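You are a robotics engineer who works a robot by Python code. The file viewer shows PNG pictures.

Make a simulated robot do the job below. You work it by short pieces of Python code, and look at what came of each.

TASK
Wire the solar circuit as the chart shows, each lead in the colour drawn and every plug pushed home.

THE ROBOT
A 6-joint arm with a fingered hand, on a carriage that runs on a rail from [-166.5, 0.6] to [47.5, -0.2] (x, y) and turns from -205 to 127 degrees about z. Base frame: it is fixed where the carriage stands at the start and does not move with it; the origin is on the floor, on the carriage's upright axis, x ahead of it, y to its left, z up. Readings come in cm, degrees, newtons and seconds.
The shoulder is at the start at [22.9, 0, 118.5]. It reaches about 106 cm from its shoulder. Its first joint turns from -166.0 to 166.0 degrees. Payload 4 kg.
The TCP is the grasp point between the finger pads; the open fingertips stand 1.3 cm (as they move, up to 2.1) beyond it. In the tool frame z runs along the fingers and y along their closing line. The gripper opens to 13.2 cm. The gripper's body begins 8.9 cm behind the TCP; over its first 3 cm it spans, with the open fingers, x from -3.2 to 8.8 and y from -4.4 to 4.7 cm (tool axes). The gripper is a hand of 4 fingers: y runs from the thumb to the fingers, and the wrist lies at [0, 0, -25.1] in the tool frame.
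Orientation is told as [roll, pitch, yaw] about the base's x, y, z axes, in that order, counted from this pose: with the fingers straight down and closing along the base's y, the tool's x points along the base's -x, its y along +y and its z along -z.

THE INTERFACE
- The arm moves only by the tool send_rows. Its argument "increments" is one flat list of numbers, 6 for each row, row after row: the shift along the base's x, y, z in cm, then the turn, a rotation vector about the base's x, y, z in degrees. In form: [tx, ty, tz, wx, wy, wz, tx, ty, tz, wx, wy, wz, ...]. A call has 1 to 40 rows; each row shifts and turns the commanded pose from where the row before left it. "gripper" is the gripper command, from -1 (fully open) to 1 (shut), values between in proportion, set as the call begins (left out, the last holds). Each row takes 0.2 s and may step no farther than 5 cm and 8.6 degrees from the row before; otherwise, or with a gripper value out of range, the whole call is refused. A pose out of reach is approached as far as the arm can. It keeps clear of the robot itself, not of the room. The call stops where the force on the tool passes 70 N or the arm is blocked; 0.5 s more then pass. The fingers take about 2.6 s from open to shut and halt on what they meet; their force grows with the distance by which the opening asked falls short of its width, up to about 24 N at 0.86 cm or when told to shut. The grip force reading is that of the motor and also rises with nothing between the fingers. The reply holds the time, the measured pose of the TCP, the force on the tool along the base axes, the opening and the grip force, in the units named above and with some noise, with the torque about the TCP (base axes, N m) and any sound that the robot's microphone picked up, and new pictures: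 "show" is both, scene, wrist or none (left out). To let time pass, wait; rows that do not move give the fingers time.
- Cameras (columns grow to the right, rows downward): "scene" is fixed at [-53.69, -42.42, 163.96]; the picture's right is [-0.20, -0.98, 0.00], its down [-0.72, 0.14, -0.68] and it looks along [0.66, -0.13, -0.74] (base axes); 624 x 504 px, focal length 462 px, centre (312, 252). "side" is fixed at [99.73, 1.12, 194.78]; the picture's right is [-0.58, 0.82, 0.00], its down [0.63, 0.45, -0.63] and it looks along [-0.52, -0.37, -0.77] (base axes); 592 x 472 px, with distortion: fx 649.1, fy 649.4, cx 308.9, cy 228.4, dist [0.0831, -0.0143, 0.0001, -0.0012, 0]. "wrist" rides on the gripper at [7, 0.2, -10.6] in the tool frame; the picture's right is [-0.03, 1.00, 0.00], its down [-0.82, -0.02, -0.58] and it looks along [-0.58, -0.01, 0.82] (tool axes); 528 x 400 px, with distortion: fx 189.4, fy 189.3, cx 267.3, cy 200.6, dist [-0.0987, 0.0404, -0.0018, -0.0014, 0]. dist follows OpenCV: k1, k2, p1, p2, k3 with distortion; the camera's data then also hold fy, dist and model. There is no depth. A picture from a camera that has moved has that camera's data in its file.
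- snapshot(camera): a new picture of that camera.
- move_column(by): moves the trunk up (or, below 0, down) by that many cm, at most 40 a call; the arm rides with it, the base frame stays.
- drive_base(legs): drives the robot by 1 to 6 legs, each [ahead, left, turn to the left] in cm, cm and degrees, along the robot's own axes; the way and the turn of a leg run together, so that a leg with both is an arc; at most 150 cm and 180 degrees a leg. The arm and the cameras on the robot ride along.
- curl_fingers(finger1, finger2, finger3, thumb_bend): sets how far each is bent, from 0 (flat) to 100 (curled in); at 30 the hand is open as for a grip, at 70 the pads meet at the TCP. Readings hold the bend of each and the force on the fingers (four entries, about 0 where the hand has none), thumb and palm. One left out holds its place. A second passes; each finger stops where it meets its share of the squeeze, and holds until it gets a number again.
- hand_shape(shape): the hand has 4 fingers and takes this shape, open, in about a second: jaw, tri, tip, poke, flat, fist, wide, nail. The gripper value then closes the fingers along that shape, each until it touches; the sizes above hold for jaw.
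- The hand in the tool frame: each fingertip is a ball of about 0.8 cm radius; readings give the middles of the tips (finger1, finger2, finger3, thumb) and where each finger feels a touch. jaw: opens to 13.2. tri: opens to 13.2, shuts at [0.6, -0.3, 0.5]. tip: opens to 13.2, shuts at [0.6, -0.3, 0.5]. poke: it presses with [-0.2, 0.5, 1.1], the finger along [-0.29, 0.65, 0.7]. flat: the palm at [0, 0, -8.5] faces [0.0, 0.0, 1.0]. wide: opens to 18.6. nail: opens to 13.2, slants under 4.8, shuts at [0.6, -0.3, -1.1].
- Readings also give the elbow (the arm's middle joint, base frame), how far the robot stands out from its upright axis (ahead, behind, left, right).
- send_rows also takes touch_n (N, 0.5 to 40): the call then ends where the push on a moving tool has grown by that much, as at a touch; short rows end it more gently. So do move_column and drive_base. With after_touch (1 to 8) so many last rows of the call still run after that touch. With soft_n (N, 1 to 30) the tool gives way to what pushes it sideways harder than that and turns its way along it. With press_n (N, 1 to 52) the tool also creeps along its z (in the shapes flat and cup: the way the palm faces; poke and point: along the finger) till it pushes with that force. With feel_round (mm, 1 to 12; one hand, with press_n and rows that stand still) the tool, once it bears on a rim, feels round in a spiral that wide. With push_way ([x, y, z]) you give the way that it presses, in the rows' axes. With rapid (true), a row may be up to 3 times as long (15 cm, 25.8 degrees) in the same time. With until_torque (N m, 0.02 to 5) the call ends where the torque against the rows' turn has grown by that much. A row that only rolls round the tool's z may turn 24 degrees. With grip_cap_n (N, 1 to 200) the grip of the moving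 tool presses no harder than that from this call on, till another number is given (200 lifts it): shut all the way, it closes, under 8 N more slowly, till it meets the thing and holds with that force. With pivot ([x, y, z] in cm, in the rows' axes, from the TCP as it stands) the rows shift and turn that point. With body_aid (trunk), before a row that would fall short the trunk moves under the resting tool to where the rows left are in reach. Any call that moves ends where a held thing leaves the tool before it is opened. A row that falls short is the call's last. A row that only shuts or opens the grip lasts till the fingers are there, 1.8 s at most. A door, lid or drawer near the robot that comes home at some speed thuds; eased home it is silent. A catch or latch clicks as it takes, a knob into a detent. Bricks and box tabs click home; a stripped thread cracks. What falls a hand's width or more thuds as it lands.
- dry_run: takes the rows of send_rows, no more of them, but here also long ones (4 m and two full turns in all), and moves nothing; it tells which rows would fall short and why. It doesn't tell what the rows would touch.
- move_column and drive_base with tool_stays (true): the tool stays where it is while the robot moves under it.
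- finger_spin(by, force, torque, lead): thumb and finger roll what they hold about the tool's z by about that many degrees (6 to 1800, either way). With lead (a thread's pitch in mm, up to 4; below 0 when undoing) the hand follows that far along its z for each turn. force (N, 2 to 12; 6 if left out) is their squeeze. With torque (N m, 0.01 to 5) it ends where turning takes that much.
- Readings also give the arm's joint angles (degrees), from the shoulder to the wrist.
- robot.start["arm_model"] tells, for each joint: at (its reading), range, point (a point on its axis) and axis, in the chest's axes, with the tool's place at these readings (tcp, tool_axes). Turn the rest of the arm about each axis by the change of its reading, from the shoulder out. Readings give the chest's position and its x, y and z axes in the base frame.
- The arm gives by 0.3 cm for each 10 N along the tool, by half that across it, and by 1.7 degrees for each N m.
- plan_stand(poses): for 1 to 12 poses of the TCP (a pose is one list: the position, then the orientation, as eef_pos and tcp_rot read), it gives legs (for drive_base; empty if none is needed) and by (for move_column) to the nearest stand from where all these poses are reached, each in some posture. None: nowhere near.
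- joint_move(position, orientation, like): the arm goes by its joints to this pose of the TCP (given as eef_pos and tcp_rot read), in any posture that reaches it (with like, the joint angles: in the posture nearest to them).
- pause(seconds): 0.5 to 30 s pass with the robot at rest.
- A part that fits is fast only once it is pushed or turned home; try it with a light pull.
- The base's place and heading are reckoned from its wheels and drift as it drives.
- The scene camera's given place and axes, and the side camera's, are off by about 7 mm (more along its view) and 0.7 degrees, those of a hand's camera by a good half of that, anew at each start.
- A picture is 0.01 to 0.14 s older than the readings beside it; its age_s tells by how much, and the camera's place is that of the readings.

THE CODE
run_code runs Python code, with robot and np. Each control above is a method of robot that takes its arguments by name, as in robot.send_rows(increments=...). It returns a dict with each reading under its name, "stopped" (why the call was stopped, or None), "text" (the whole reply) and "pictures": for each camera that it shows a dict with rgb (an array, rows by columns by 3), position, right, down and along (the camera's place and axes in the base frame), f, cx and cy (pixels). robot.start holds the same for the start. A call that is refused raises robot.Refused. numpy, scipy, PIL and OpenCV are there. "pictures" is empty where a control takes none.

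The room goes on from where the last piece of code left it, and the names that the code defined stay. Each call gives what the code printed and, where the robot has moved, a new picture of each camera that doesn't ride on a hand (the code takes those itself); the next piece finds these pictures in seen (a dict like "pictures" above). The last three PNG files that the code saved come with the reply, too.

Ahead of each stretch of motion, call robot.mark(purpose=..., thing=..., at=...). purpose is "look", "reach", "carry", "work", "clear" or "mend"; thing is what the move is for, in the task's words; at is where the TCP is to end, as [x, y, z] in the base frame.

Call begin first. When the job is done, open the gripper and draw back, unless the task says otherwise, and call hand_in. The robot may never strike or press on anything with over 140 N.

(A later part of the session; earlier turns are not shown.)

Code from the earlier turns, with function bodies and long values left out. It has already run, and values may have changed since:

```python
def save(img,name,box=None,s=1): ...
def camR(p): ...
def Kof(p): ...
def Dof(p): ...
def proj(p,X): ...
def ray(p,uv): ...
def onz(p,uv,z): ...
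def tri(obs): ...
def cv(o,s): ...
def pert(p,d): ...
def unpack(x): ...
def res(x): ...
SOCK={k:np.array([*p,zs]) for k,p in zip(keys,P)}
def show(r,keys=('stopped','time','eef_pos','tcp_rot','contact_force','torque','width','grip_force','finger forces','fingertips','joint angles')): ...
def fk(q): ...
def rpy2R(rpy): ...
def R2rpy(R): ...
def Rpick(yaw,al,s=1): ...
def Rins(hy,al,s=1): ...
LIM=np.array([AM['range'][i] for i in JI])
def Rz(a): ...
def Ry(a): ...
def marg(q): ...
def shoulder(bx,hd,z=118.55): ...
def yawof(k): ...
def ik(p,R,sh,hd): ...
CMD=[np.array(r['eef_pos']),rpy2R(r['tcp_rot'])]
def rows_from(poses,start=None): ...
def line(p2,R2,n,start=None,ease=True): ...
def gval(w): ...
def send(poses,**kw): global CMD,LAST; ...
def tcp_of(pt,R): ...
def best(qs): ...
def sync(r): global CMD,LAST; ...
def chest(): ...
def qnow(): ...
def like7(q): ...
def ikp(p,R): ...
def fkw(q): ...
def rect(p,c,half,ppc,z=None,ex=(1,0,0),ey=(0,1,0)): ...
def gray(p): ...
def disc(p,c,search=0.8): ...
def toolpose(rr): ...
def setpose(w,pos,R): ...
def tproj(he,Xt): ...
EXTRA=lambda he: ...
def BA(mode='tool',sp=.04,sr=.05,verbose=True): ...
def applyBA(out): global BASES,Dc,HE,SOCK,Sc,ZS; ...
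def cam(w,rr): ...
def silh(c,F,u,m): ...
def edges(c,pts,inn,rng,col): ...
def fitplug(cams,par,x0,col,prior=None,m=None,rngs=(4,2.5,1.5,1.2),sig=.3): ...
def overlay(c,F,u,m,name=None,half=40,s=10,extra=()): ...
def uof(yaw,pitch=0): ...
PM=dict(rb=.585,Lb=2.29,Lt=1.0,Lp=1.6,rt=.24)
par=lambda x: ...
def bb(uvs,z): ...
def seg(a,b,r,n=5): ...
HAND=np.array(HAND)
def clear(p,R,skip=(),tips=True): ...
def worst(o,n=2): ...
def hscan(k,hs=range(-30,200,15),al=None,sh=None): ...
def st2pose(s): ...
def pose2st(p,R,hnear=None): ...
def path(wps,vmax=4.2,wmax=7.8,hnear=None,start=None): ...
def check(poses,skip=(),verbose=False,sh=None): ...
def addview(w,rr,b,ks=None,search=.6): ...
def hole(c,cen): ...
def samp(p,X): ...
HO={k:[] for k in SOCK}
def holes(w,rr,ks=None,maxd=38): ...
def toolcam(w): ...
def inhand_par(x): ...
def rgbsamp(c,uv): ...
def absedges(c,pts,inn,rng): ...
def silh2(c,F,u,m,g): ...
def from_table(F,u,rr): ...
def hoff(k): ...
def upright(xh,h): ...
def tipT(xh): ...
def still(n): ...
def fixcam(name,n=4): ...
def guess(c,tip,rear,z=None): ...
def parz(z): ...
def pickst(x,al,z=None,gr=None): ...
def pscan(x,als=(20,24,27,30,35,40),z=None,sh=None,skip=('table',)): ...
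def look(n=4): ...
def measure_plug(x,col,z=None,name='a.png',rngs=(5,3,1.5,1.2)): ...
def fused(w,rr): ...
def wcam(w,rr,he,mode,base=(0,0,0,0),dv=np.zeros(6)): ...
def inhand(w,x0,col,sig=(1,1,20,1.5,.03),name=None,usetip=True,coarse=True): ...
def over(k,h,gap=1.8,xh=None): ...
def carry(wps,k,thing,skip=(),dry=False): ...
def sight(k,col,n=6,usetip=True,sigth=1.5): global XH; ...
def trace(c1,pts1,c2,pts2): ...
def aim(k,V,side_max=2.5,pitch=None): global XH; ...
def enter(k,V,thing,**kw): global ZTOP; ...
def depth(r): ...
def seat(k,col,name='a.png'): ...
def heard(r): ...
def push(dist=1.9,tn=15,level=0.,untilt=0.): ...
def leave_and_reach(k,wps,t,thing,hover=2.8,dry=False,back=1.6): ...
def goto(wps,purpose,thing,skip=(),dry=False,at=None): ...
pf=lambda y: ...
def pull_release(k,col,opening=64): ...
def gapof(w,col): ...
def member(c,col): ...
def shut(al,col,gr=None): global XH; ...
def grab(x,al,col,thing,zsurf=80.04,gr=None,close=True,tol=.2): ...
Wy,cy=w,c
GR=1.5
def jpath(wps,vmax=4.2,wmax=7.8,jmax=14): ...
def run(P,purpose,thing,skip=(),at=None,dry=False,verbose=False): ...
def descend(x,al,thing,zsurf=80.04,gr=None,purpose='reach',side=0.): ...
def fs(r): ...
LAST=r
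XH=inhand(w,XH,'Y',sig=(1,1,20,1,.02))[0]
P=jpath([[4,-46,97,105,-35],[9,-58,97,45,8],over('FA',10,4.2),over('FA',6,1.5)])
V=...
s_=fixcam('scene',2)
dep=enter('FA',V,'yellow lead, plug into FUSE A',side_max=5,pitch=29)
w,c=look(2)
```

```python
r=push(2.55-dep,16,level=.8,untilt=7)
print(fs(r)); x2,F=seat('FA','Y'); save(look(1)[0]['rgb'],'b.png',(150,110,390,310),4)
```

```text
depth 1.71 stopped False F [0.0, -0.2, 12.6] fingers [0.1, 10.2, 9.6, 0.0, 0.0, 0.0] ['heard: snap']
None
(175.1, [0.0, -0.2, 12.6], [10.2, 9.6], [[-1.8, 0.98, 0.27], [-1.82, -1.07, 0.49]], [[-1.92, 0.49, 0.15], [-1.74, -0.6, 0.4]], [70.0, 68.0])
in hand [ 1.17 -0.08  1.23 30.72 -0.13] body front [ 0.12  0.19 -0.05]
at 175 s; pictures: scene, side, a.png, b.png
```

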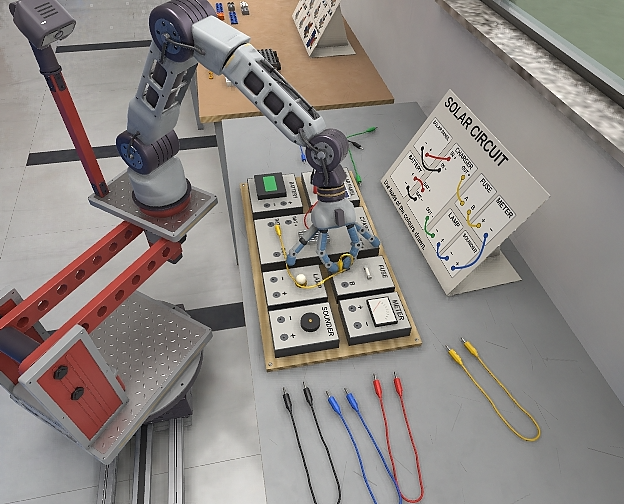

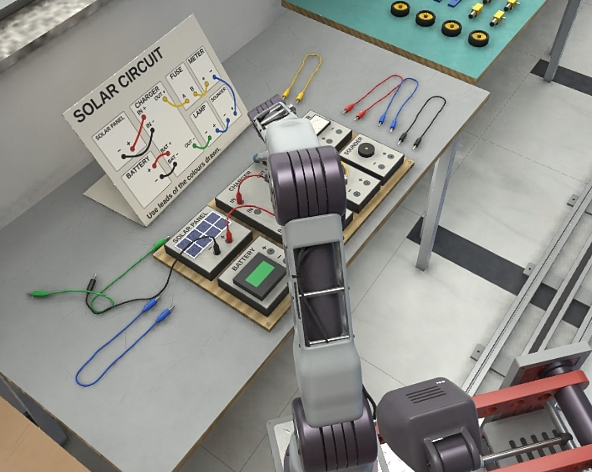

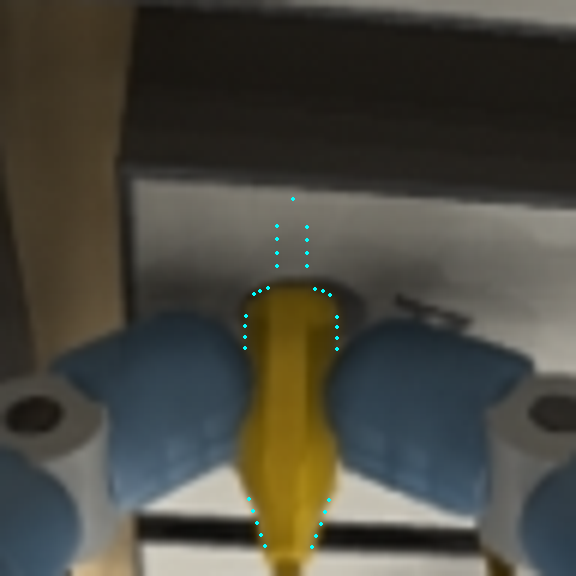

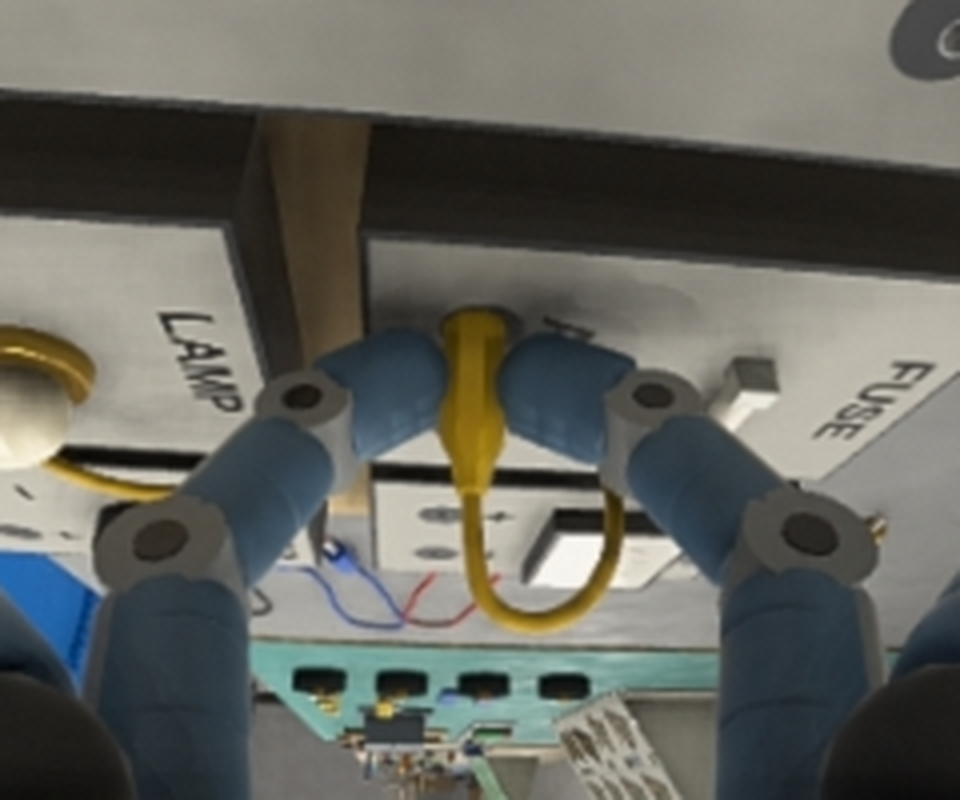

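```python
ok=pull_release('FA','Y')
sc=fixcam('scene',6); sd=fixcam('side',6)
save(sc['rgb'],'b.png',(250,190,400,320),7); 
print(proj(sc,[[24,-50.5,84.8]]),proj(sd,[[24,-50.5,84.8]]))
w,c=look(3); save(w['rgb'],'c.png',None,2)
```

```text
pull [-0.69, -1.6, -1.29] []
pull [0.24, -1.0, -4.09] []
in hand [ 1.4  -0.02  1.93 29.96 -0.14] body front [0.14 0.24 0.03]
released [0.0, 0.0, 0.0, 0.0, 0.0, 0.1]
[[275.57 237.24]] [[317.88 220.66]]
at 178 s; pictures: scene, side, a.png, b.png, c.png
```

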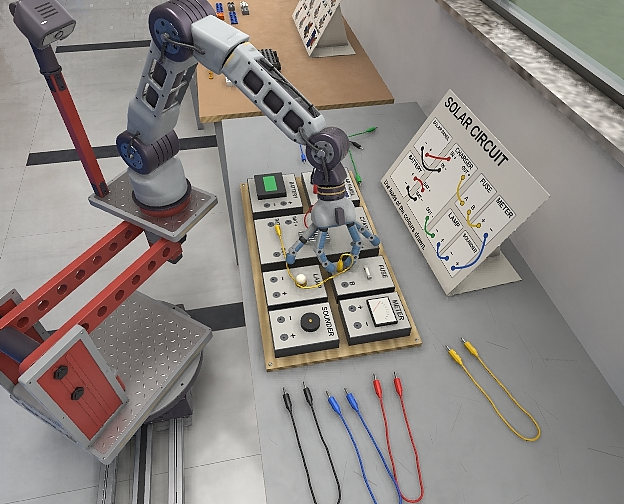

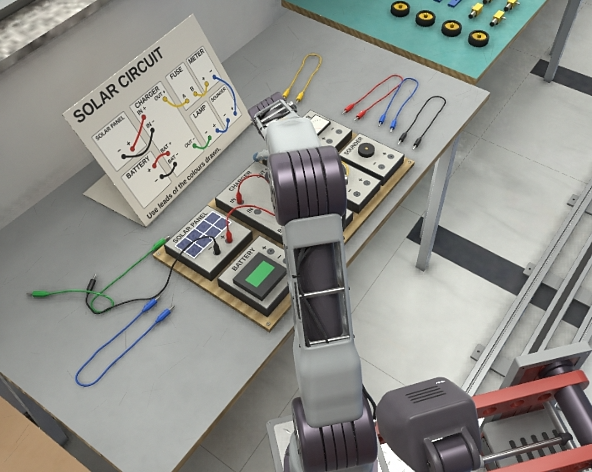

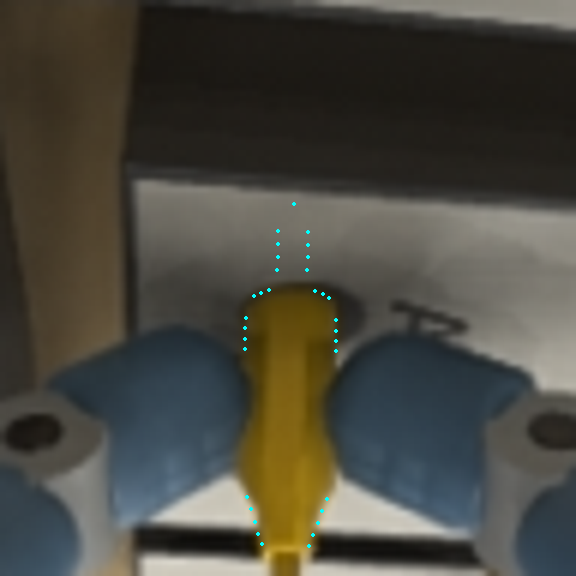

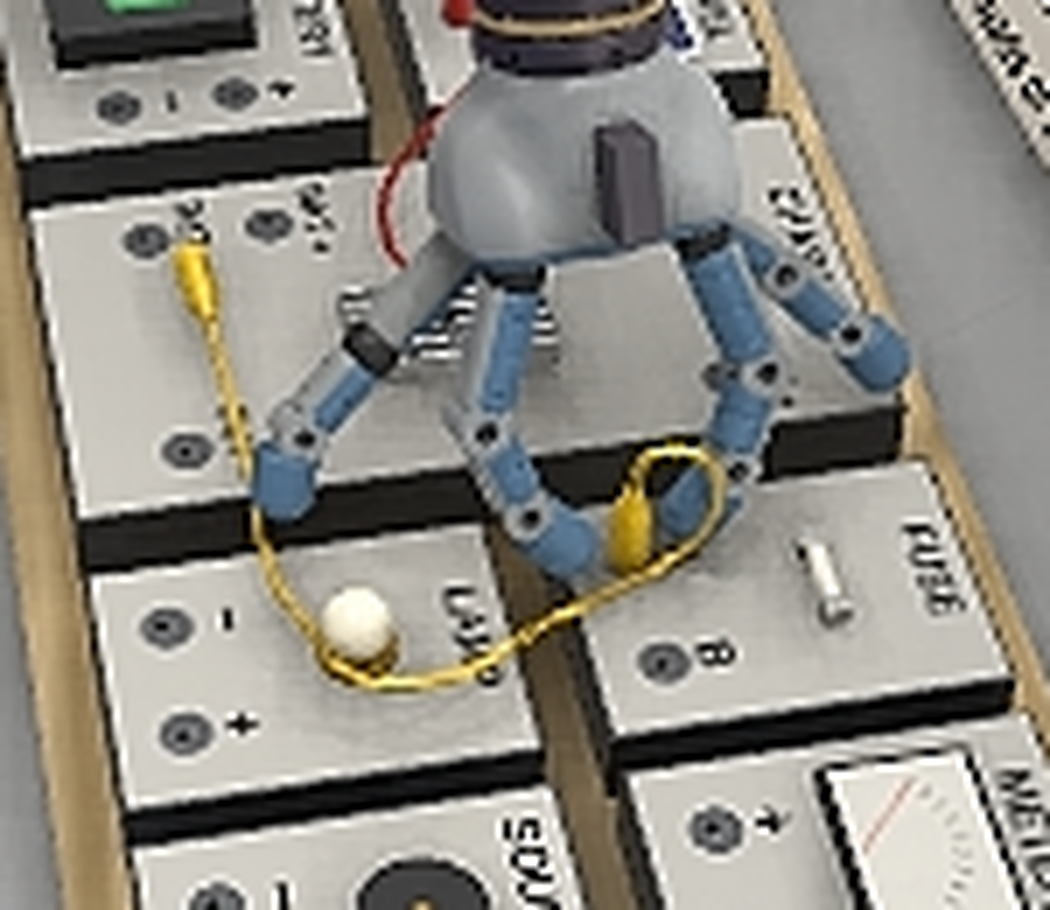

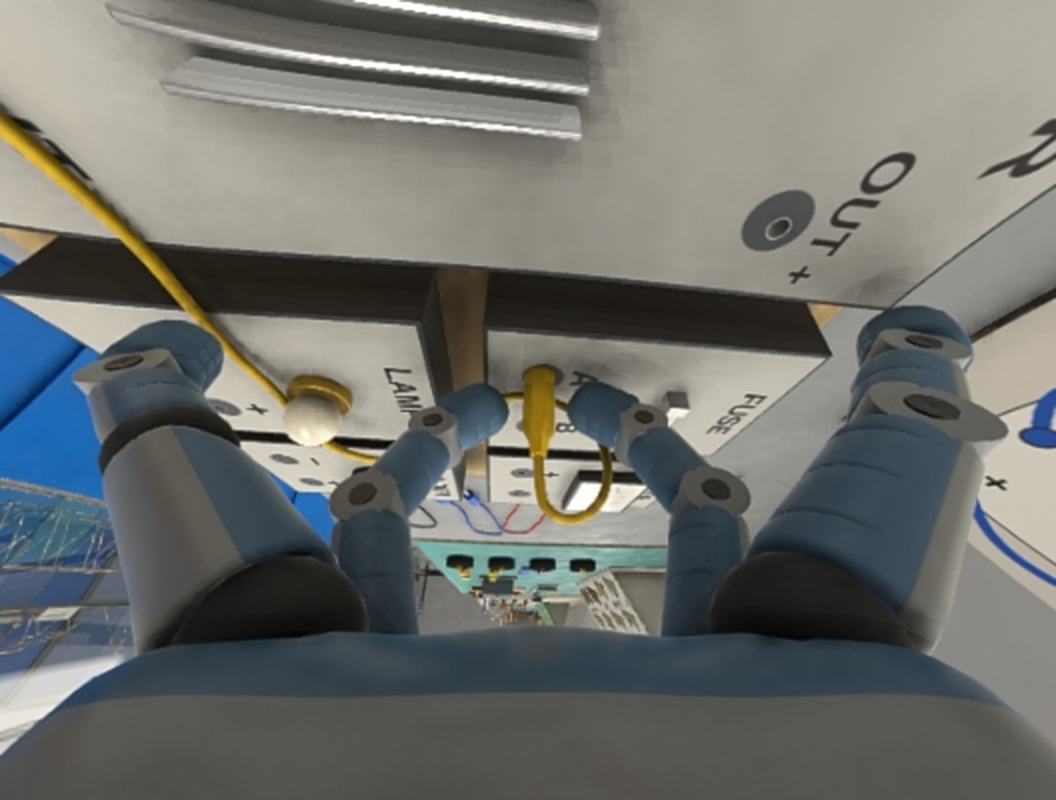

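```python
holes(w,LAST,['O+']); print(HO['O+'])
f_=cv((250,190),7)
x=guess(sc,f_(183,205),f_(211,325),ZS+.585); print(x)
x,s=fitplug([sc],parz(ZS+.585),x,'Y',rngs=(2,1.5,1.2)); print(x,s.cost); overlay(sc,*parz(ZS+.585)(x),'a.png',half=20,s=14)
xY2=x
pscan(x,z=ZS,skip=('table','modules','board'))
hscan('O+',al=24)
```

```text
[(np.float64(-0.135), np.float64(-0.15000000000000002), np.float64(0.7806420711215187), np.float64(11.863261196710505))]
[ 28.1  -51.47   0.64]
[ 27.74 -51.29   4.12] 6.922886196106941
20 [[112, 49, 76, 27, 121, -67], [112, 49, 76, -153, -121, 113]] [('sink', -0.5), ('lamp', 1.9), ('sounder', 3.7)]
24 [[111, 47, 77, 25, 118, -67], [111, 47, 77, -155, -118, 113]] [('sink', -0.3), ('lamp', 2.4), ('sounder', 5.5)]
27 [[111, 45, 78, 24, 115, -67], [111, 45, 78, -156, -115, 113]] [('sink', -0.2), ('lamp', 2.9), ('plug IN+', 5.8)]
30 [[111, 44, 79, 24, 113, -67], [111, 44, 79, -156, -113, 113]] [('sink', -0.1), ('lamp', 3.4), ('plug IN+', 5.7)]
35 [[110, 41, 82, 22, 108, -67], [110, 41, 82, -158, -108, 113]] [('sink', 0.1), ('lamp', 4.4), ('plug IN+', 5.6)]
40 [[110, 38, 84, 20, 104, -67], [110, 38, 84, -160, -104, 113]] [('sink', 0.3), ('lamp', 5.5), ('plug IN+', 5.6)]
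O+ -30 [ 82  34  81 -26  66  10] [('plug IN+', 1.9), ('sink', 2.1)]
O+ -15 [ 82  30  89 -28  57  -3] [('sink', 0.3), ('plug IN+', 3.3)]
O+ 0 [ 83  27  95 -27  48 -17] [('sink', -0.5), ('plug IN+', 2.7)]
O+ 15 [ 86  24  99 -24  40 -35] [('sink', -0.1), ('plug IN+', 3.3)]
O+ 30 [ 89  22 102 -16  34 -57] [('plug IN+', 1.8), ('sink', 2.2)]
O+ 45 [ 92  21 104  -3  31 -85] [('plug IN+', 0.1), ('plug FA', 3.5)]
O+ 60 [  95   22  103   11   33 -113] [('plug IN+', -1.2), ('plug FA', 2.0)]
O+ 75 [  98   23  100   21   38 -138] [('plug IN+', 0.0), ('plug FA', 0.3)]
O+ 90 [ 101   26   96   26   45 -157] [('plug FA', -0.7), ('plug IN+', 2.6)]
O+ 105 [ 103   29   91   28   54 -173] [('fuse', 0.4), ('plug FA', 0.4)]
O+ 120 [103  33  84  27  63 174] [('fuse', -0.0), ('sink', 0.5)]
O+ 135 [103  37  76  25  72 163] [('sink', -0.5), ('fuse', 2.2)]
O+ 150 [103  42  68  22  80 152] [('sink', -0.3), ('plug FA', 3.5)]
O+ 165 [101  46  60  19  89 141] [('sink', 1.9), ('plug FA', 2.4)]
O+ 180 [100  51  51  15  97 130] [('plug FA', 0.9), ('sink', 2.5)]
O+ 195 [ 98  55  43  11 103 118] [('plug FA', -0.6), ('sink', 3.3)]
at 178 s; pictures: a.png
```

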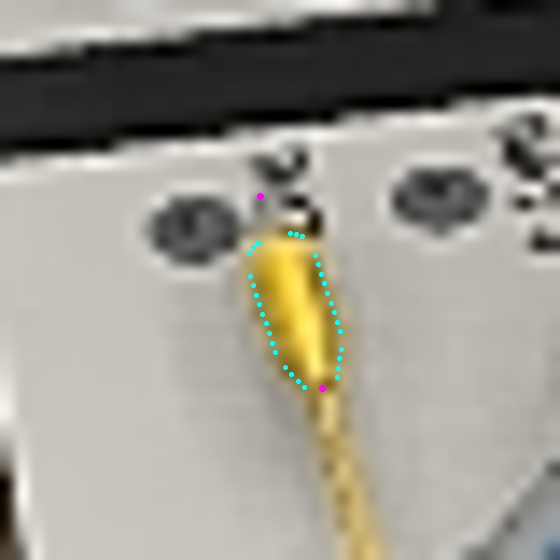

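```python
s0=pose2st(*CMD); print(s0)
t=pickst(xY2,27,ZS); print(t)
P=path([[*(s0[:3]+uof(s0[3])*1.4+[0,0,2.8]),s0[3],s0[4]],[16,-59.5,95.5,5,5],[21,-53.5,96,4,-35],[t[0]-1.5,t[1],t[2]+7.5,t[3],-60]])
run(P,'reach','yellow lead, second plug',skip=('FA',),at=st2pose(t)[0])
w,c=look(4); save(w['rgb'],'a.png',None,2); sc=fixcam('scene',4); sd=fixcam('side',4)
save(sc['rgb'],'b.png',(250,160,400,300),7); save(sd['rgb'],'c.png',(190,130,380,280),6)
```

```text
[ 11.94 -62.99  85.84   6.36  23.4 ]
[ 26.25 -51.4   85.03   4.12 -63.  ]
rows 13 margin -7.0 max step 11.0 min|J5| 44.0 end [112  41  72  25 122 -63] [('modules', 2.8), ('lamp', 4.1), ('fuse', 4.8)]
NOT MOVED
at 178 s; pictures: a.png, b.png, c.png
```

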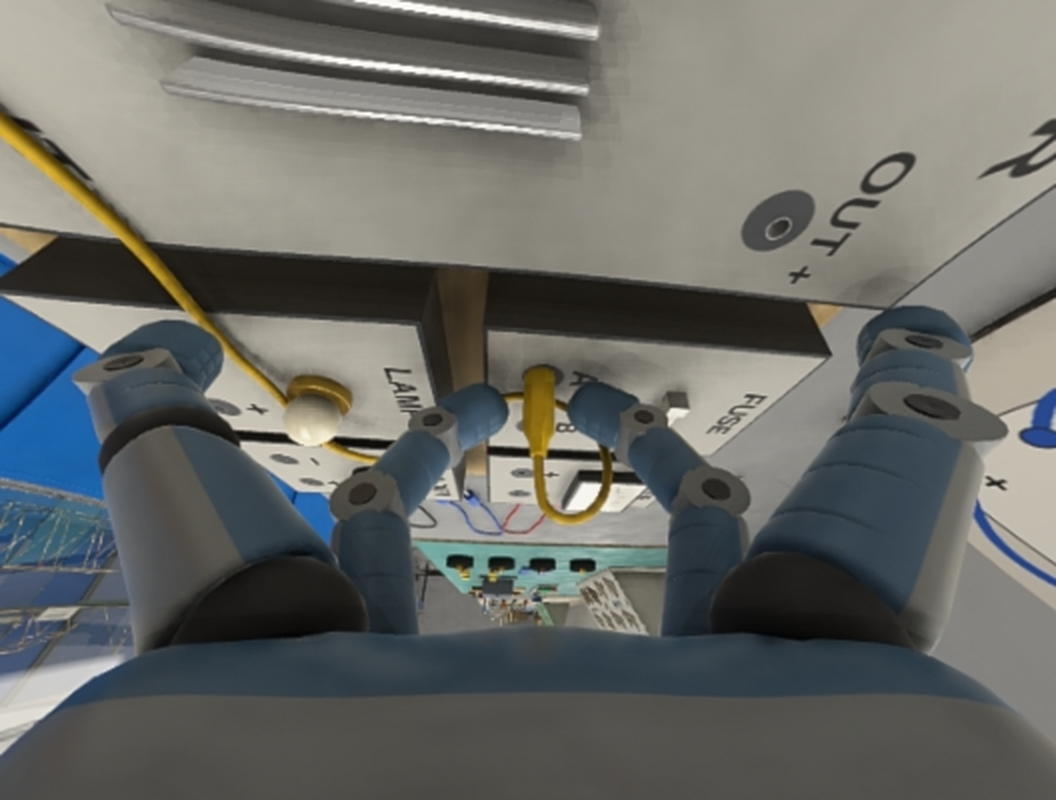

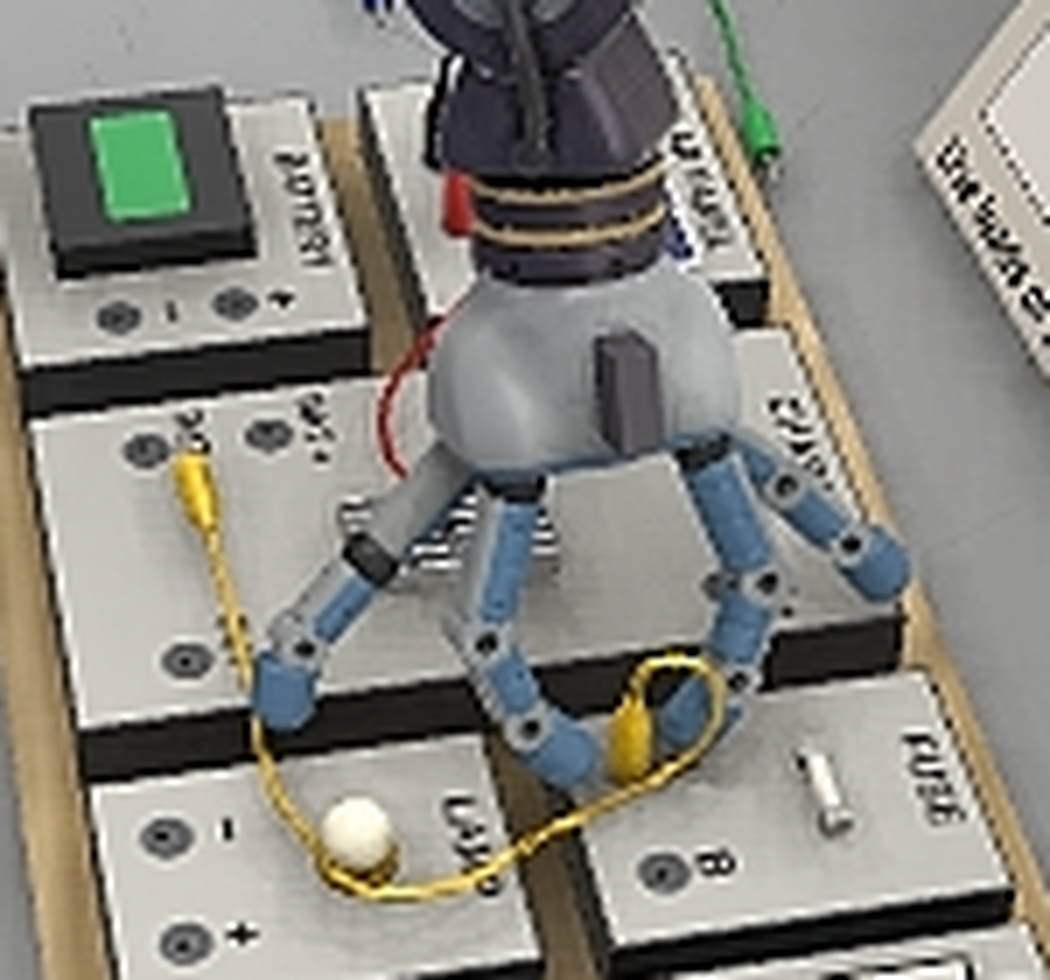

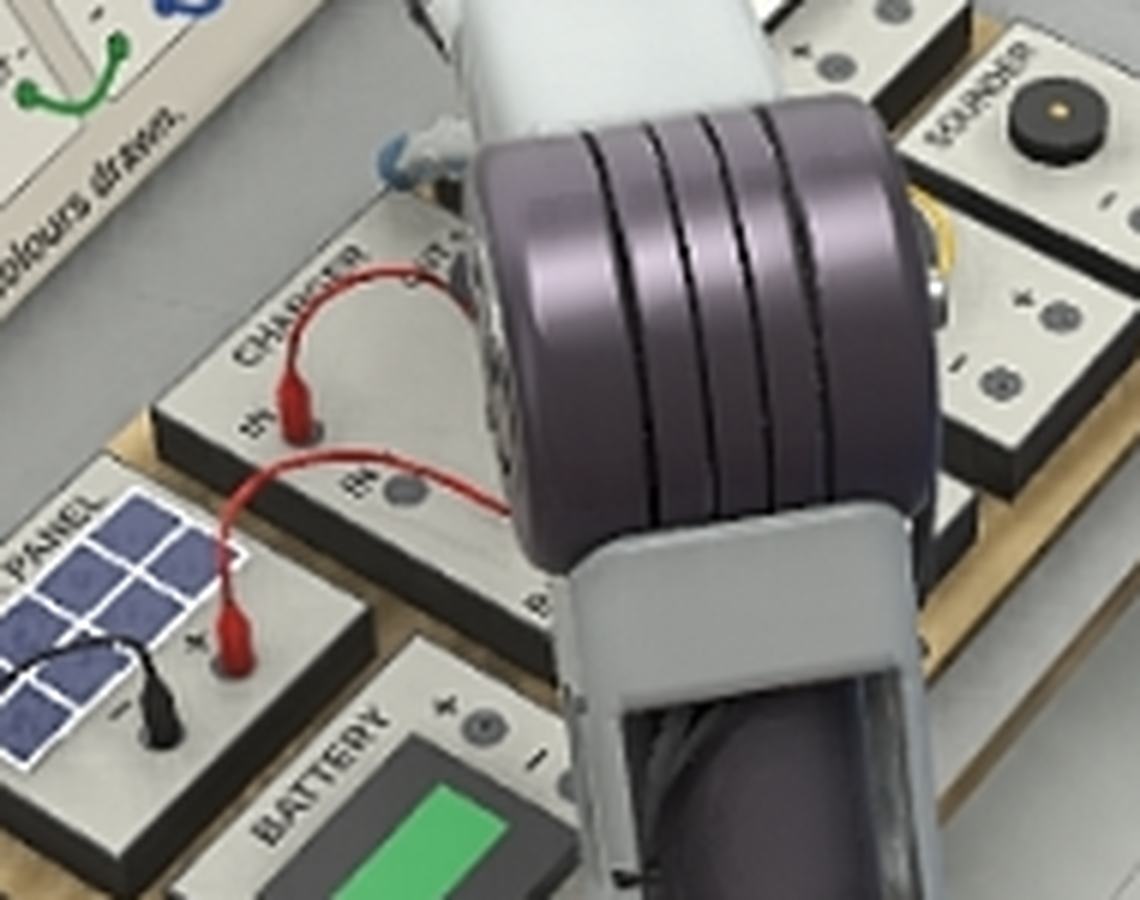

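```python
t=pickst(xY2,34,ZS); print(t)
P=path([[*(s0[:3]+uof(s0[3])*1.4+[0,0,2.8]),s0[3],s0[4]],[16,-59.5,95,5,5],[21,-53.5,95,4,-30],[t[0]-1.2,t[1],t[2]+6,t[3],-52]])
if run(P,'reach','yellow lead, second plug',skip=('FA',),at=st2pose(t)[0]):
    w,c=look(4); save(w['rgb'],'a.png',None,2); sc=fixcam('scene',4); sd=fixcam('side',4)
    save(sc['rgb'],'b.png',(250,160,400,300),7); save(sd['rgb'],'c.png',(190,130,380,280),6)
```

```text
[ 26.25 -51.4   85.03   4.12 -56.  ]
rows 12 margin 1.0 max step 11.0 min|J5| 44.0 end [111  37  77  22 114 -65] [('modules', 2.8), ('lamp', 4.1), ('fuse', 4.8)]
NOT MOVED
at 178 s; pictures: none, as the robot has not moved
```

```python
print(LIM)
P=path([[*(s0[:3]+uof(s0[3])*1.4+[0,0,2.8]),s0[3],s0[4]],[16,-59.5,95,5,5],[21,-53.5,95,4,-28],[t[0]-1.0,t[1],t[2]+5.5,t[3],-49]])
if run(P,'reach','yellow lead, second plug',skip=('FA',),at=st2pose(t)[0]):
    w,c=look(4); save(w['rgb'],'a.png',None,2); sc=fixcam('scene',4); sd=fixcam('side',4)
    save(sc['rgb'],'b.png',(250,160,400,300),7); save(sd['rgb'],'c.png',(190,130,380,280),6)
```

```text
[[-164.  164.]
 [ -84.  118.]
 [   2.  147.]
 [-164.  164.]
 [-115.  115.]
 [-172.  172.]]
rows 12 margin 5.0 max step 10.0 min|J5| 44.0 end [110  36  79  21 110 -65] [('modules', 2.7), ('lamp', 4.0), ('fuse', 4.7)]
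{'time': 181.2, 'stopped': None, 'contact_force': [0.3, -0.2, -0.2], 'grip_force': 0.1, 'joint angles': [110.0, 35.9, 0.0, 78.6, 20.6, 110.4, -64.8]}
at 181 s; pictures: scene, side, a.png, b.png, c.png
```

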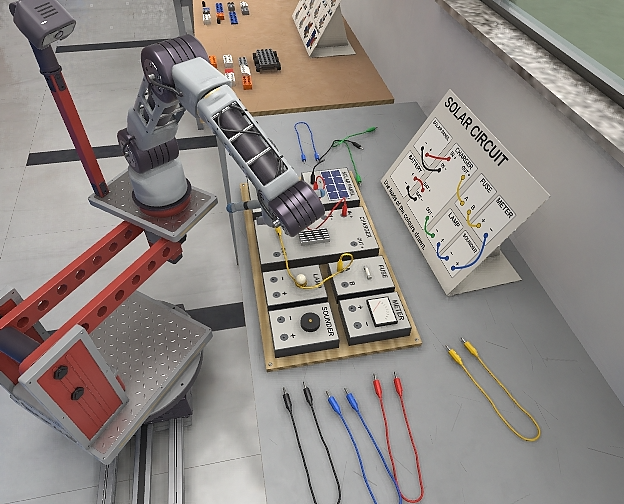

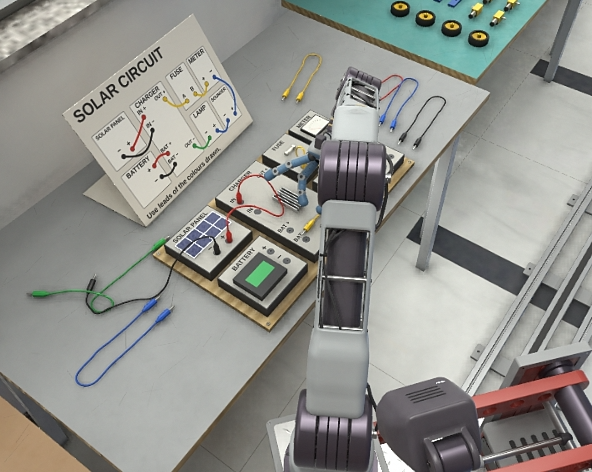

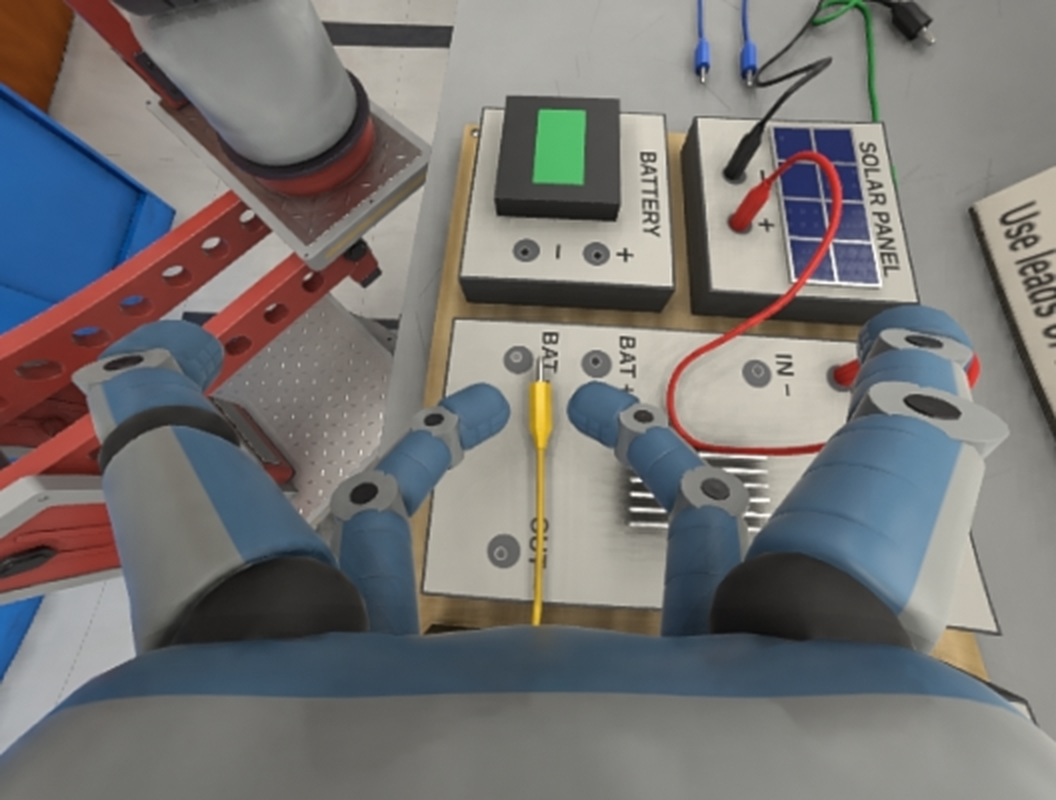

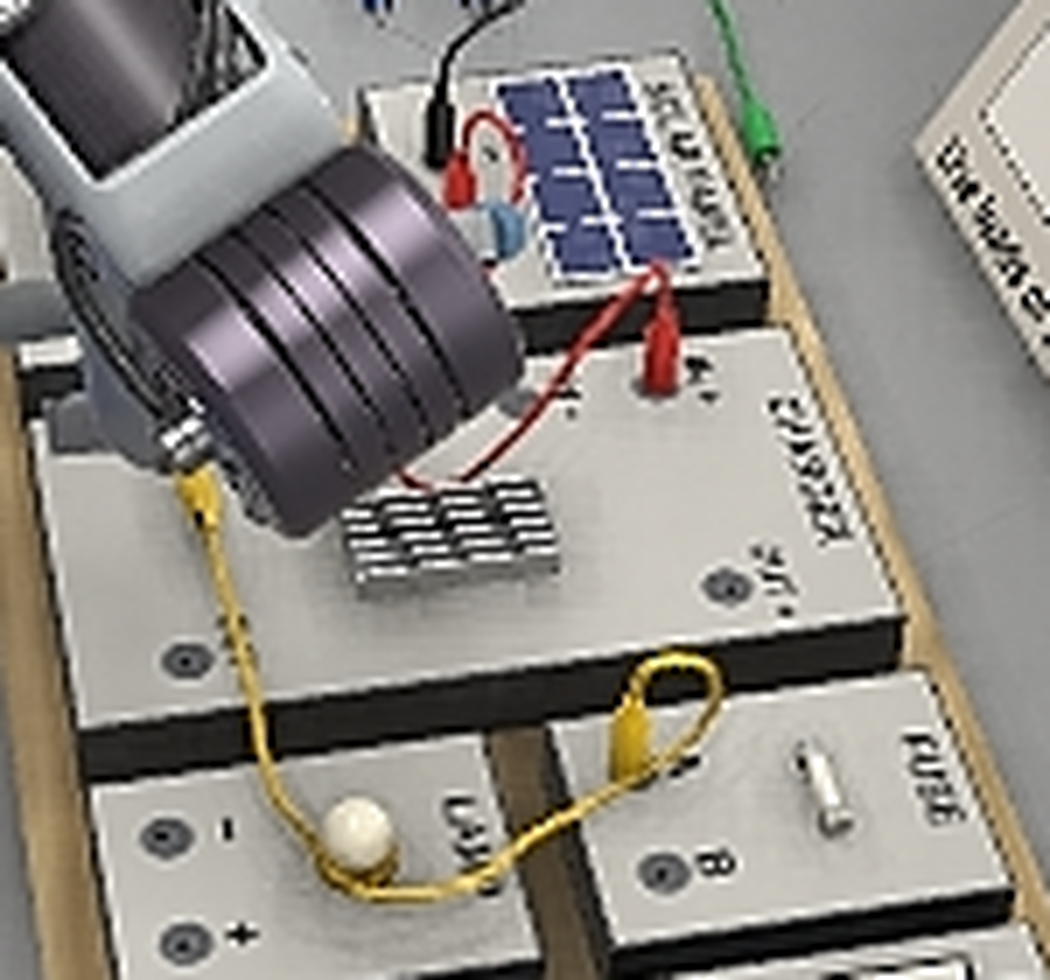

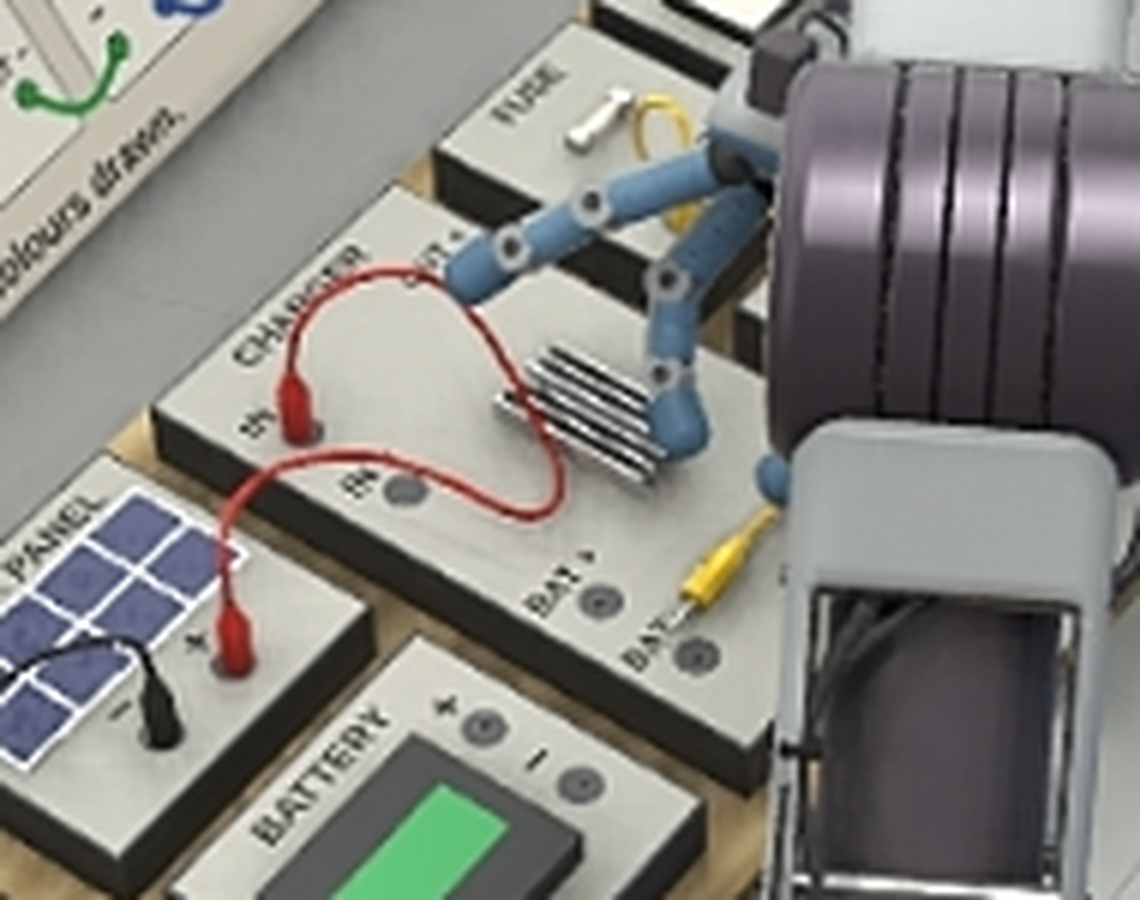

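```python
holes(w,LAST,['CB+','CB-','IN-','B+','B-','O-']); print({k:np.round(HO[k][-1],2) for k in ['CB+','CB-','IN-','B+','B-','O-']})
x,s=fitplug([c],parz(ZS+.585),xY2,'Y',rngs=(5,3,1.5,1.2)); print(x,s.cost); overlay(c,*parz(ZS+.585)(x),'a.png',half=40,s=8); xY2=x
fd=cv((190,130),6); fs_=cv((250,160),7); fw=cv((0,0),2)
pd=[fd(*p) for p in [(293,360),(305,315),(345,283),(400,271),(445,287),(485,330),(520,385),(550,440),(560,490),(530,516),(470,495),(410,465),(340,456),(270,472),(230,515),(224,580)]]
ps=[fs_(*p) for p in [(662,305),(660,270),(640,280),(600,325),(560,385),(520,435),(480,470),(440,488),(405,472)]]
pw=[fw(*p) for p in [(830,446),(780,450),(730,452),(690,440),(672,410),(680,370),(720,340),(780,303),(820,260),(838,205),(825,165),(800,157),(770,178)]]
T1=trace(sd,pd[:8],sc,ps); T2=trace(sd,pd[6:],c,pw); print(T1); print(T2)
CAB={'red S+':np.vstack([T1[:6,:3],T2[:,:3]])}
def dense(C,step=.4):
    L=np.r_[0,np.cumsum(np.linalg.norm(np.diff(C,axis=0),axis=1))]; t=np.arange(0,L[-1],step); return np.c_[[np.interp(t,L,C[:,i]) for i in range(3)]].T
def cabclear(p,R):
    C=p+HAND[:,:3]@R.T; out={}
    for k,v in CAB.items():
        D=dense(v); d=np.linalg.norm(C[:,None]-D[None],axis=2)-HAND[:,3:4]-.2; i,j=np.unravel_index(d.argmin(),d.shape); out[k]=(round(float(d.min()),1),np.round(HAND[i,:3],1).tolist())
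    return out
print(HAND)
for al in (30,34,38):
    p,R=st2pose(pickst(x,al,ZS)); print(al,np.round(ikp(p,R)),worst(clear(p,R,('table','modules','board'))),cabclear(p,R))
for hy in (-120,-105,-90,-75,-60,-45,-30,-22,15,22,30,37):
    R=Rins(hy,30); p=tcp_of(SOCK['O+']+[0,0,GR],R); print(hy,np.round(ikp(p,R)),worst(clear(p,R,skip=('modules','table','board'))),cabclear(p,R))
```

```text
{'CB+': array([ 0.15,  0.06,  0.94, 21.32]), 'CB-': array([ 0.1 ,  0.15,  0.87, 23.38]), 'IN-': array([ 0.17, -0.08,  0.81, 24.18]), 'B+': array([-0.14, -0.08,  0.96, 24.63]), 'B-': array([-0.14,  0.08,  0.96, 24.57]), 'O-': array([-0.14,  0.15,  0.84, 20.18])}
[ 27.83 -51.23   4.02] 13.985155184993236
[[ 29.34 -68.3   88.41   0.  ]
 [ 28.61 -68.02  90.29   0.1 ]
 [ 26.96 -67.51  90.95   0.  ]
 [ 25.8  -65.8   91.62   0.02]
 [ 24.89 -64.51  90.82   0.01]
 [ 24.43 -63.15  88.96   0.02]
 [ 24.41 -61.65  86.89   0.03]
 [ 24.81 -60.    85.23   0.01]]
[[ 24.55 -61.48  87.07   0.02]
 [ 24.94 -59.88  85.42   0.01]
 [ 26.52 -58.24  85.16   0.  ]
 [ 26.   -60.17  81.85   0.01]
 [ 29.81 -59.81  86.97   0.01]
 [ 30.86 -61.61  88.39   0.01]
 [ 32.56 -63.39  89.27   0.02]
 [ 35.2  -64.35  90.27   0.  ]
 [ 37.5  -64.28  90.2    0.01]
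 [ 35.58 -67.09  82.63   0.03]]
[[  1.8   10.1   -1.3    0.9 ]
 [  1.8    9.7   -2.35   0.9 ]
 [  1.8    9.3   -3.4    0.9 ]
 [  1.8    9.3   -3.4    1.15]
 [  1.8    8.35  -4.33   1.15]
 [  1.8    7.4   -5.27   1.15]
 [  1.8    6.45  -6.2    1.15]
 [  1.8    5.5   -7.13   1.15]
 [  1.8    4.55  -8.07   1.15]
 [  1.8    3.6   -9.     1.15]
 [ -1.8    1.6    0.5    0.85]
 [ -1.8    2.5   -0.2    0.85]
 [ -1.8    3.4   -0.9    0.85]
 [ -1.8    3.4   -0.9    1.  ]
 [ -1.8    4.05  -2.25   1.  ]
 [ -1.8    4.7   -3.6    1.  ]
 [ -1.8    4.7   -3.6    1.15]
 [ -1.8    4.4   -4.95   1.15]
 [ -1.8    4.1   -6.3    1.15]
 [ -1.8    3.8   -7.65   1.15]
 [ -1.8    3.5   -9.     1.15]
 [ -1.6    2.7  -10.4    2.  ]
 [ -1.6    2.7  -13.     2.  ]
 [  1.6    2.7  -10.4    2.  ]
 [  1.6    2.7  -13.     2.  ]
 [  1.8  -10.1   -1.3    0.9 ]
 [  1.8   -9.7   -2.35   0.9 ]
 [  1.8   -9.3   -3.4    0.9 ]
 [  1.8   -9.3   -3.4    1.15]
 [  1.8   -8.35  -4.33   1.15]
 [  1.8   -7.4   -5.27   1.15]
 [  1.8   -6.45  -6.2    1.15]
 [  1.8   -5.5   -7.13   1.15]
 [  1.8   -4.55  -8.07   1.15]
 [  1.8   -3.6   -9.     1.15]
 [ -1.8   -1.6    0.5    0.85]
 [ -1.8   -2.5   -0.2    0.85]
 [ -1.8   -3.4   -0.9    0.85]
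 [ -1.8   -3.4   -0.9    1.  ]
 [ -1.8   -4.05  -2.25   1.  ]
 [ -1.8   -4.7   -3.6    1.  ]
 [ -1.8   -4.7   -3.6    1.15]
 [ -1.8   -4.4   -4.95   1.15]
 [ -1.8   -4.1   -6.3    1.15]
 [ -1.8   -3.8   -7.65   1.15]
 [ -1.8   -3.5   -9.     1.15]
 [ -1.6   -2.7  -10.4    2.  ]
 [ -1.6   -2.7  -13.     2.  ]
 [  1.6   -2.7  -10.4    2.  ]
 [  1.6   -2.7  -13.     2.  ]
 [  7.4    0.2  -11.     1.7 ]
 [  5.     0.2  -12.     1.2 ]
 [ -3.6    0.   -12.     1.2 ]
 [  0.     0.   -17.     3.8 ]
 [  0.     0.   -21.     4.8 ]
 [  0.     0.   -25.1    6.5 ]]
30 [111.  43.  80.  24. 113. -67.] [('sink', -0.1), ('lamp', 3.5)] {'red S+': (1.4, [1.8, 9.3, -3.4])}
34 [111.  41.  81.  22. 109. -67.] [('sink', 0.1), ('lamp', 4.3)] {'red S+': (1.6, [1.8, 9.3, -3.4])}
38 [110.  39.  83.  21. 106. -67.] [('sink', 0.3), ('lamp', 5.1)] {'red S+': (1.8, [1.8, 10.1, -1.3])}
Traceback (most recent call last):
  File "code102", line 21, in <module>
    R=Rins(hy,30); p=tcp_of(SOCK['O+']+[0,0,GR],R); print(hy,np.round(ikp(p,R)),worst(clear(p,R,skip=('modules','table','board'))),cabclear(p,R))
                                                             ~~~~~~~~^^^^^^^^^^
TypeError: loop of ufunc does not support argument 0 of type NoneType which has no callable rint method
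at 181 s; pictures: a.png
```

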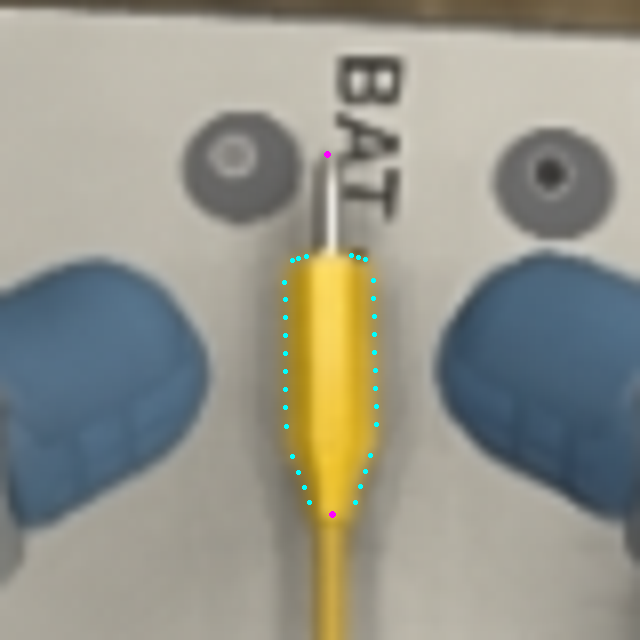

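```python
print(np.round(HO['IN-'],2)); HO['IN-']=[h_ for h_ in HO['IN-'] if h_[2]>.6]
CAB['red S+']=np.vstack([T1[:6,:3],T2[:3,:3],[[28.3,-58.5,85.7]],T2[4:9,:3],[[39,-63.6,88.5]]])
def hscan2(k,hs,al=28):
    for hy in hs:
        R=Rins(hy,al); p=tcp_of(SOCK[k]+[0,0,GR],R); q=ikp(p,R)
        print(k,hy,None if q is None else (np.round(q).astype(int),round(marg(q))),worst(clear(p,R,skip=('modules','table','board',k))),cabclear(p,R))
hscan2('O+',(-105,-90,-75,-60,-45,-37,-30,-22,15,22,30,37))
hscan2('O+',(-75,-60,-45,-37,-30,-22,15,22,30,37),22)
```

```text
[[-0.02  0.15  0.5  24.18]
 [ 0.17 -0.08  0.81 24.18]]
O+ -105 (array([ 88,  61,  33, -11, 112,  65]), 3) [('fuse', -0.4), ('plug FA', 4.5)] {'red S+': (4.3, [-1.8, -4.7, -3.6])}
O+ -90 (array([ 85,  56,  43, -16, 104,  54]), 11) [('fuse', 2.1), ('plug IN+', 2.5)] {'red S+': (3.1, [-1.8, -4.7, -3.6])}
O+ -75 (array([ 83,  50,  54, -21,  95,  43]), 20) [('plug IN+', -0.1), ('fuse', 3.6)] {'red S+': (1.3, [1.8, -9.3, -3.4])}
O+ -60 (array([ 82,  45,  64, -24,  86,  33]), 29) [('plug IN+', -1.2), ('sink', 3.5)] {'red S+': (-0.7, [1.8, -8.4, -4.3])}
O+ -45 (array([ 81,  40,  73, -28,  76,  24]), 39) [('plug IN+', -0.3), ('sink', 2.8)] {'red S+': (-0.8, [1.8, -6.4, -6.2])}
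O+ -37 (array([ 80,  37,  78, -30,  71,  18]), 44) [('plug IN+', 0.6), ('sink', 2.4)] {'red S+': (-1.0, [1.8, -5.5, -7.1])}
O+ -30 (array([ 80,  35,  82, -31,  66,  13]), 49) [('plug IN+', 1.3), ('sink', 2.2)] {'red S+': (-0.5, [1.8, -5.5, -7.1])}
O+ -22 (array([ 80,  32,  86, -32,  61,   8]), 54) [('sink', 1.2), ('plug IN+', 2.1)] {'red S+': (-0.3, [1.8, -4.6, -8.1])}
O+ 15 (array([ 85,  23, 102, -31,  37, -27]), 45) [('sink', -0.3), ('plug IN+', 2.7)] {'red S+': (0.7, [7.4, 0.2, -11.0])}
O+ 22 (array([ 86,  22, 104, -27,  33, -37]), 43) [('sink', 0.8), ('plug IN+', 2.1)] {'red S+': (0.6, [7.4, 0.2, -11.0])}
O+ 30 (array([ 88,  21, 106, -22,  29, -51]), 41) [('plug IN+', 1.3), ('sink', 1.8)] {'red S+': (-0.0, [1.8, 4.6, -8.1])}
O+ 37 (array([ 90,  20, 107, -14,  26, -65]), 40) [('plug IN+', 0.5), ('sink', 2.7)] {'red S+': (-0.5, [1.8, 5.5, -7.1])}
O+ -75 (array([ 85,  47,  58, -17,  90,  43]), 25) [('plug IN+', -0.1), ('fuse', 3.6)] {'red S+': (0.9, [1.8, -9.3, -3.4])}
O+ -60 (array([ 84,  43,  66, -20,  82,  31]), 33) [('plug IN+', -1.2), ('sink', 3.4)] {'red S+': (-0.9, [1.8, -8.4, -4.3])}
O+ -45 (array([ 83,  38,  74, -22,  74,  20]), 41) [('plug IN+', 0.4), ('sink', 2.7)] {'red S+': (-1.2, [1.8, -6.4, -6.2])}
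O+ -37 (array([ 82,  36,  78, -23,  70,  14]), 45) [('plug IN+', 1.4), ('sink', 2.4)] {'red S+': (-0.7, [1.8, -5.5, -7.1])}
O+ -30 (array([ 82,  34,  81, -24,  66,   8]), 49) [('sink', 2.1), ('plug IN+', 2.1)] {'red S+': (-0.5, [1.8, -5.5, -7.1])}
O+ -22 (array([ 83,  32,  85, -25,  61,   1]), 54) [('sink', 1.3), ('plug IN+', 3.0)] {'red S+': (-0.3, [1.8, -5.5, -7.1])}
O+ 15 (array([ 86,  25,  98, -21,  42, -38]), 49) [('sink', -0.1), ('plug IN+', 3.6)] {'red S+': (1.4, [1.6, -2.7, -10.4])}
O+ 22 (array([ 87,  24,  99, -18,  39, -47]), 48) [('sink', 1.1), ('plug IN+', 2.9)] {'red S+': (1.4, [1.8, 3.6, -9.0])}
O+ 30 (array([ 89,  23, 101, -13,  37, -60]), 46) [('plug IN+', 2.1), ('sink', 2.3)] {'red S+': (0.7, [1.8, 4.6, -8.1])}
O+ 37 (array([ 90,  22, 101,  -8,  35, -71]), 46) [('plug IN+', 1.3), ('sink', 3.2)] {'red S+': (0.1, [1.8, 4.6, -8.1])}
at 181 s; pictures: none, as the robot has not moved
```

```python
AL=33
z_=descend(xY2,AL,'yellow lead, second plug',ZS,1.5,side=-.2)
print(fs(LAST))
```

```text
touch True pinch over surface 0.87 [-0.5, 0.2, 1.5] [0.0, 0.9, 0.0, 0.1, 0.0, 0.0] [None, [-2.23, 1.55, 1.53], None, None]
(184.7, [-0.5, 0.2, 1.5], [0.9, 0.0], [[-1.84, 1.65, 0.48], [-1.81, -1.78, 0.54]], [[-2.23, 1.55, 1.53], None], [64.0, 64.0])
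at 185 s; pictures: scene, side, a.png
```

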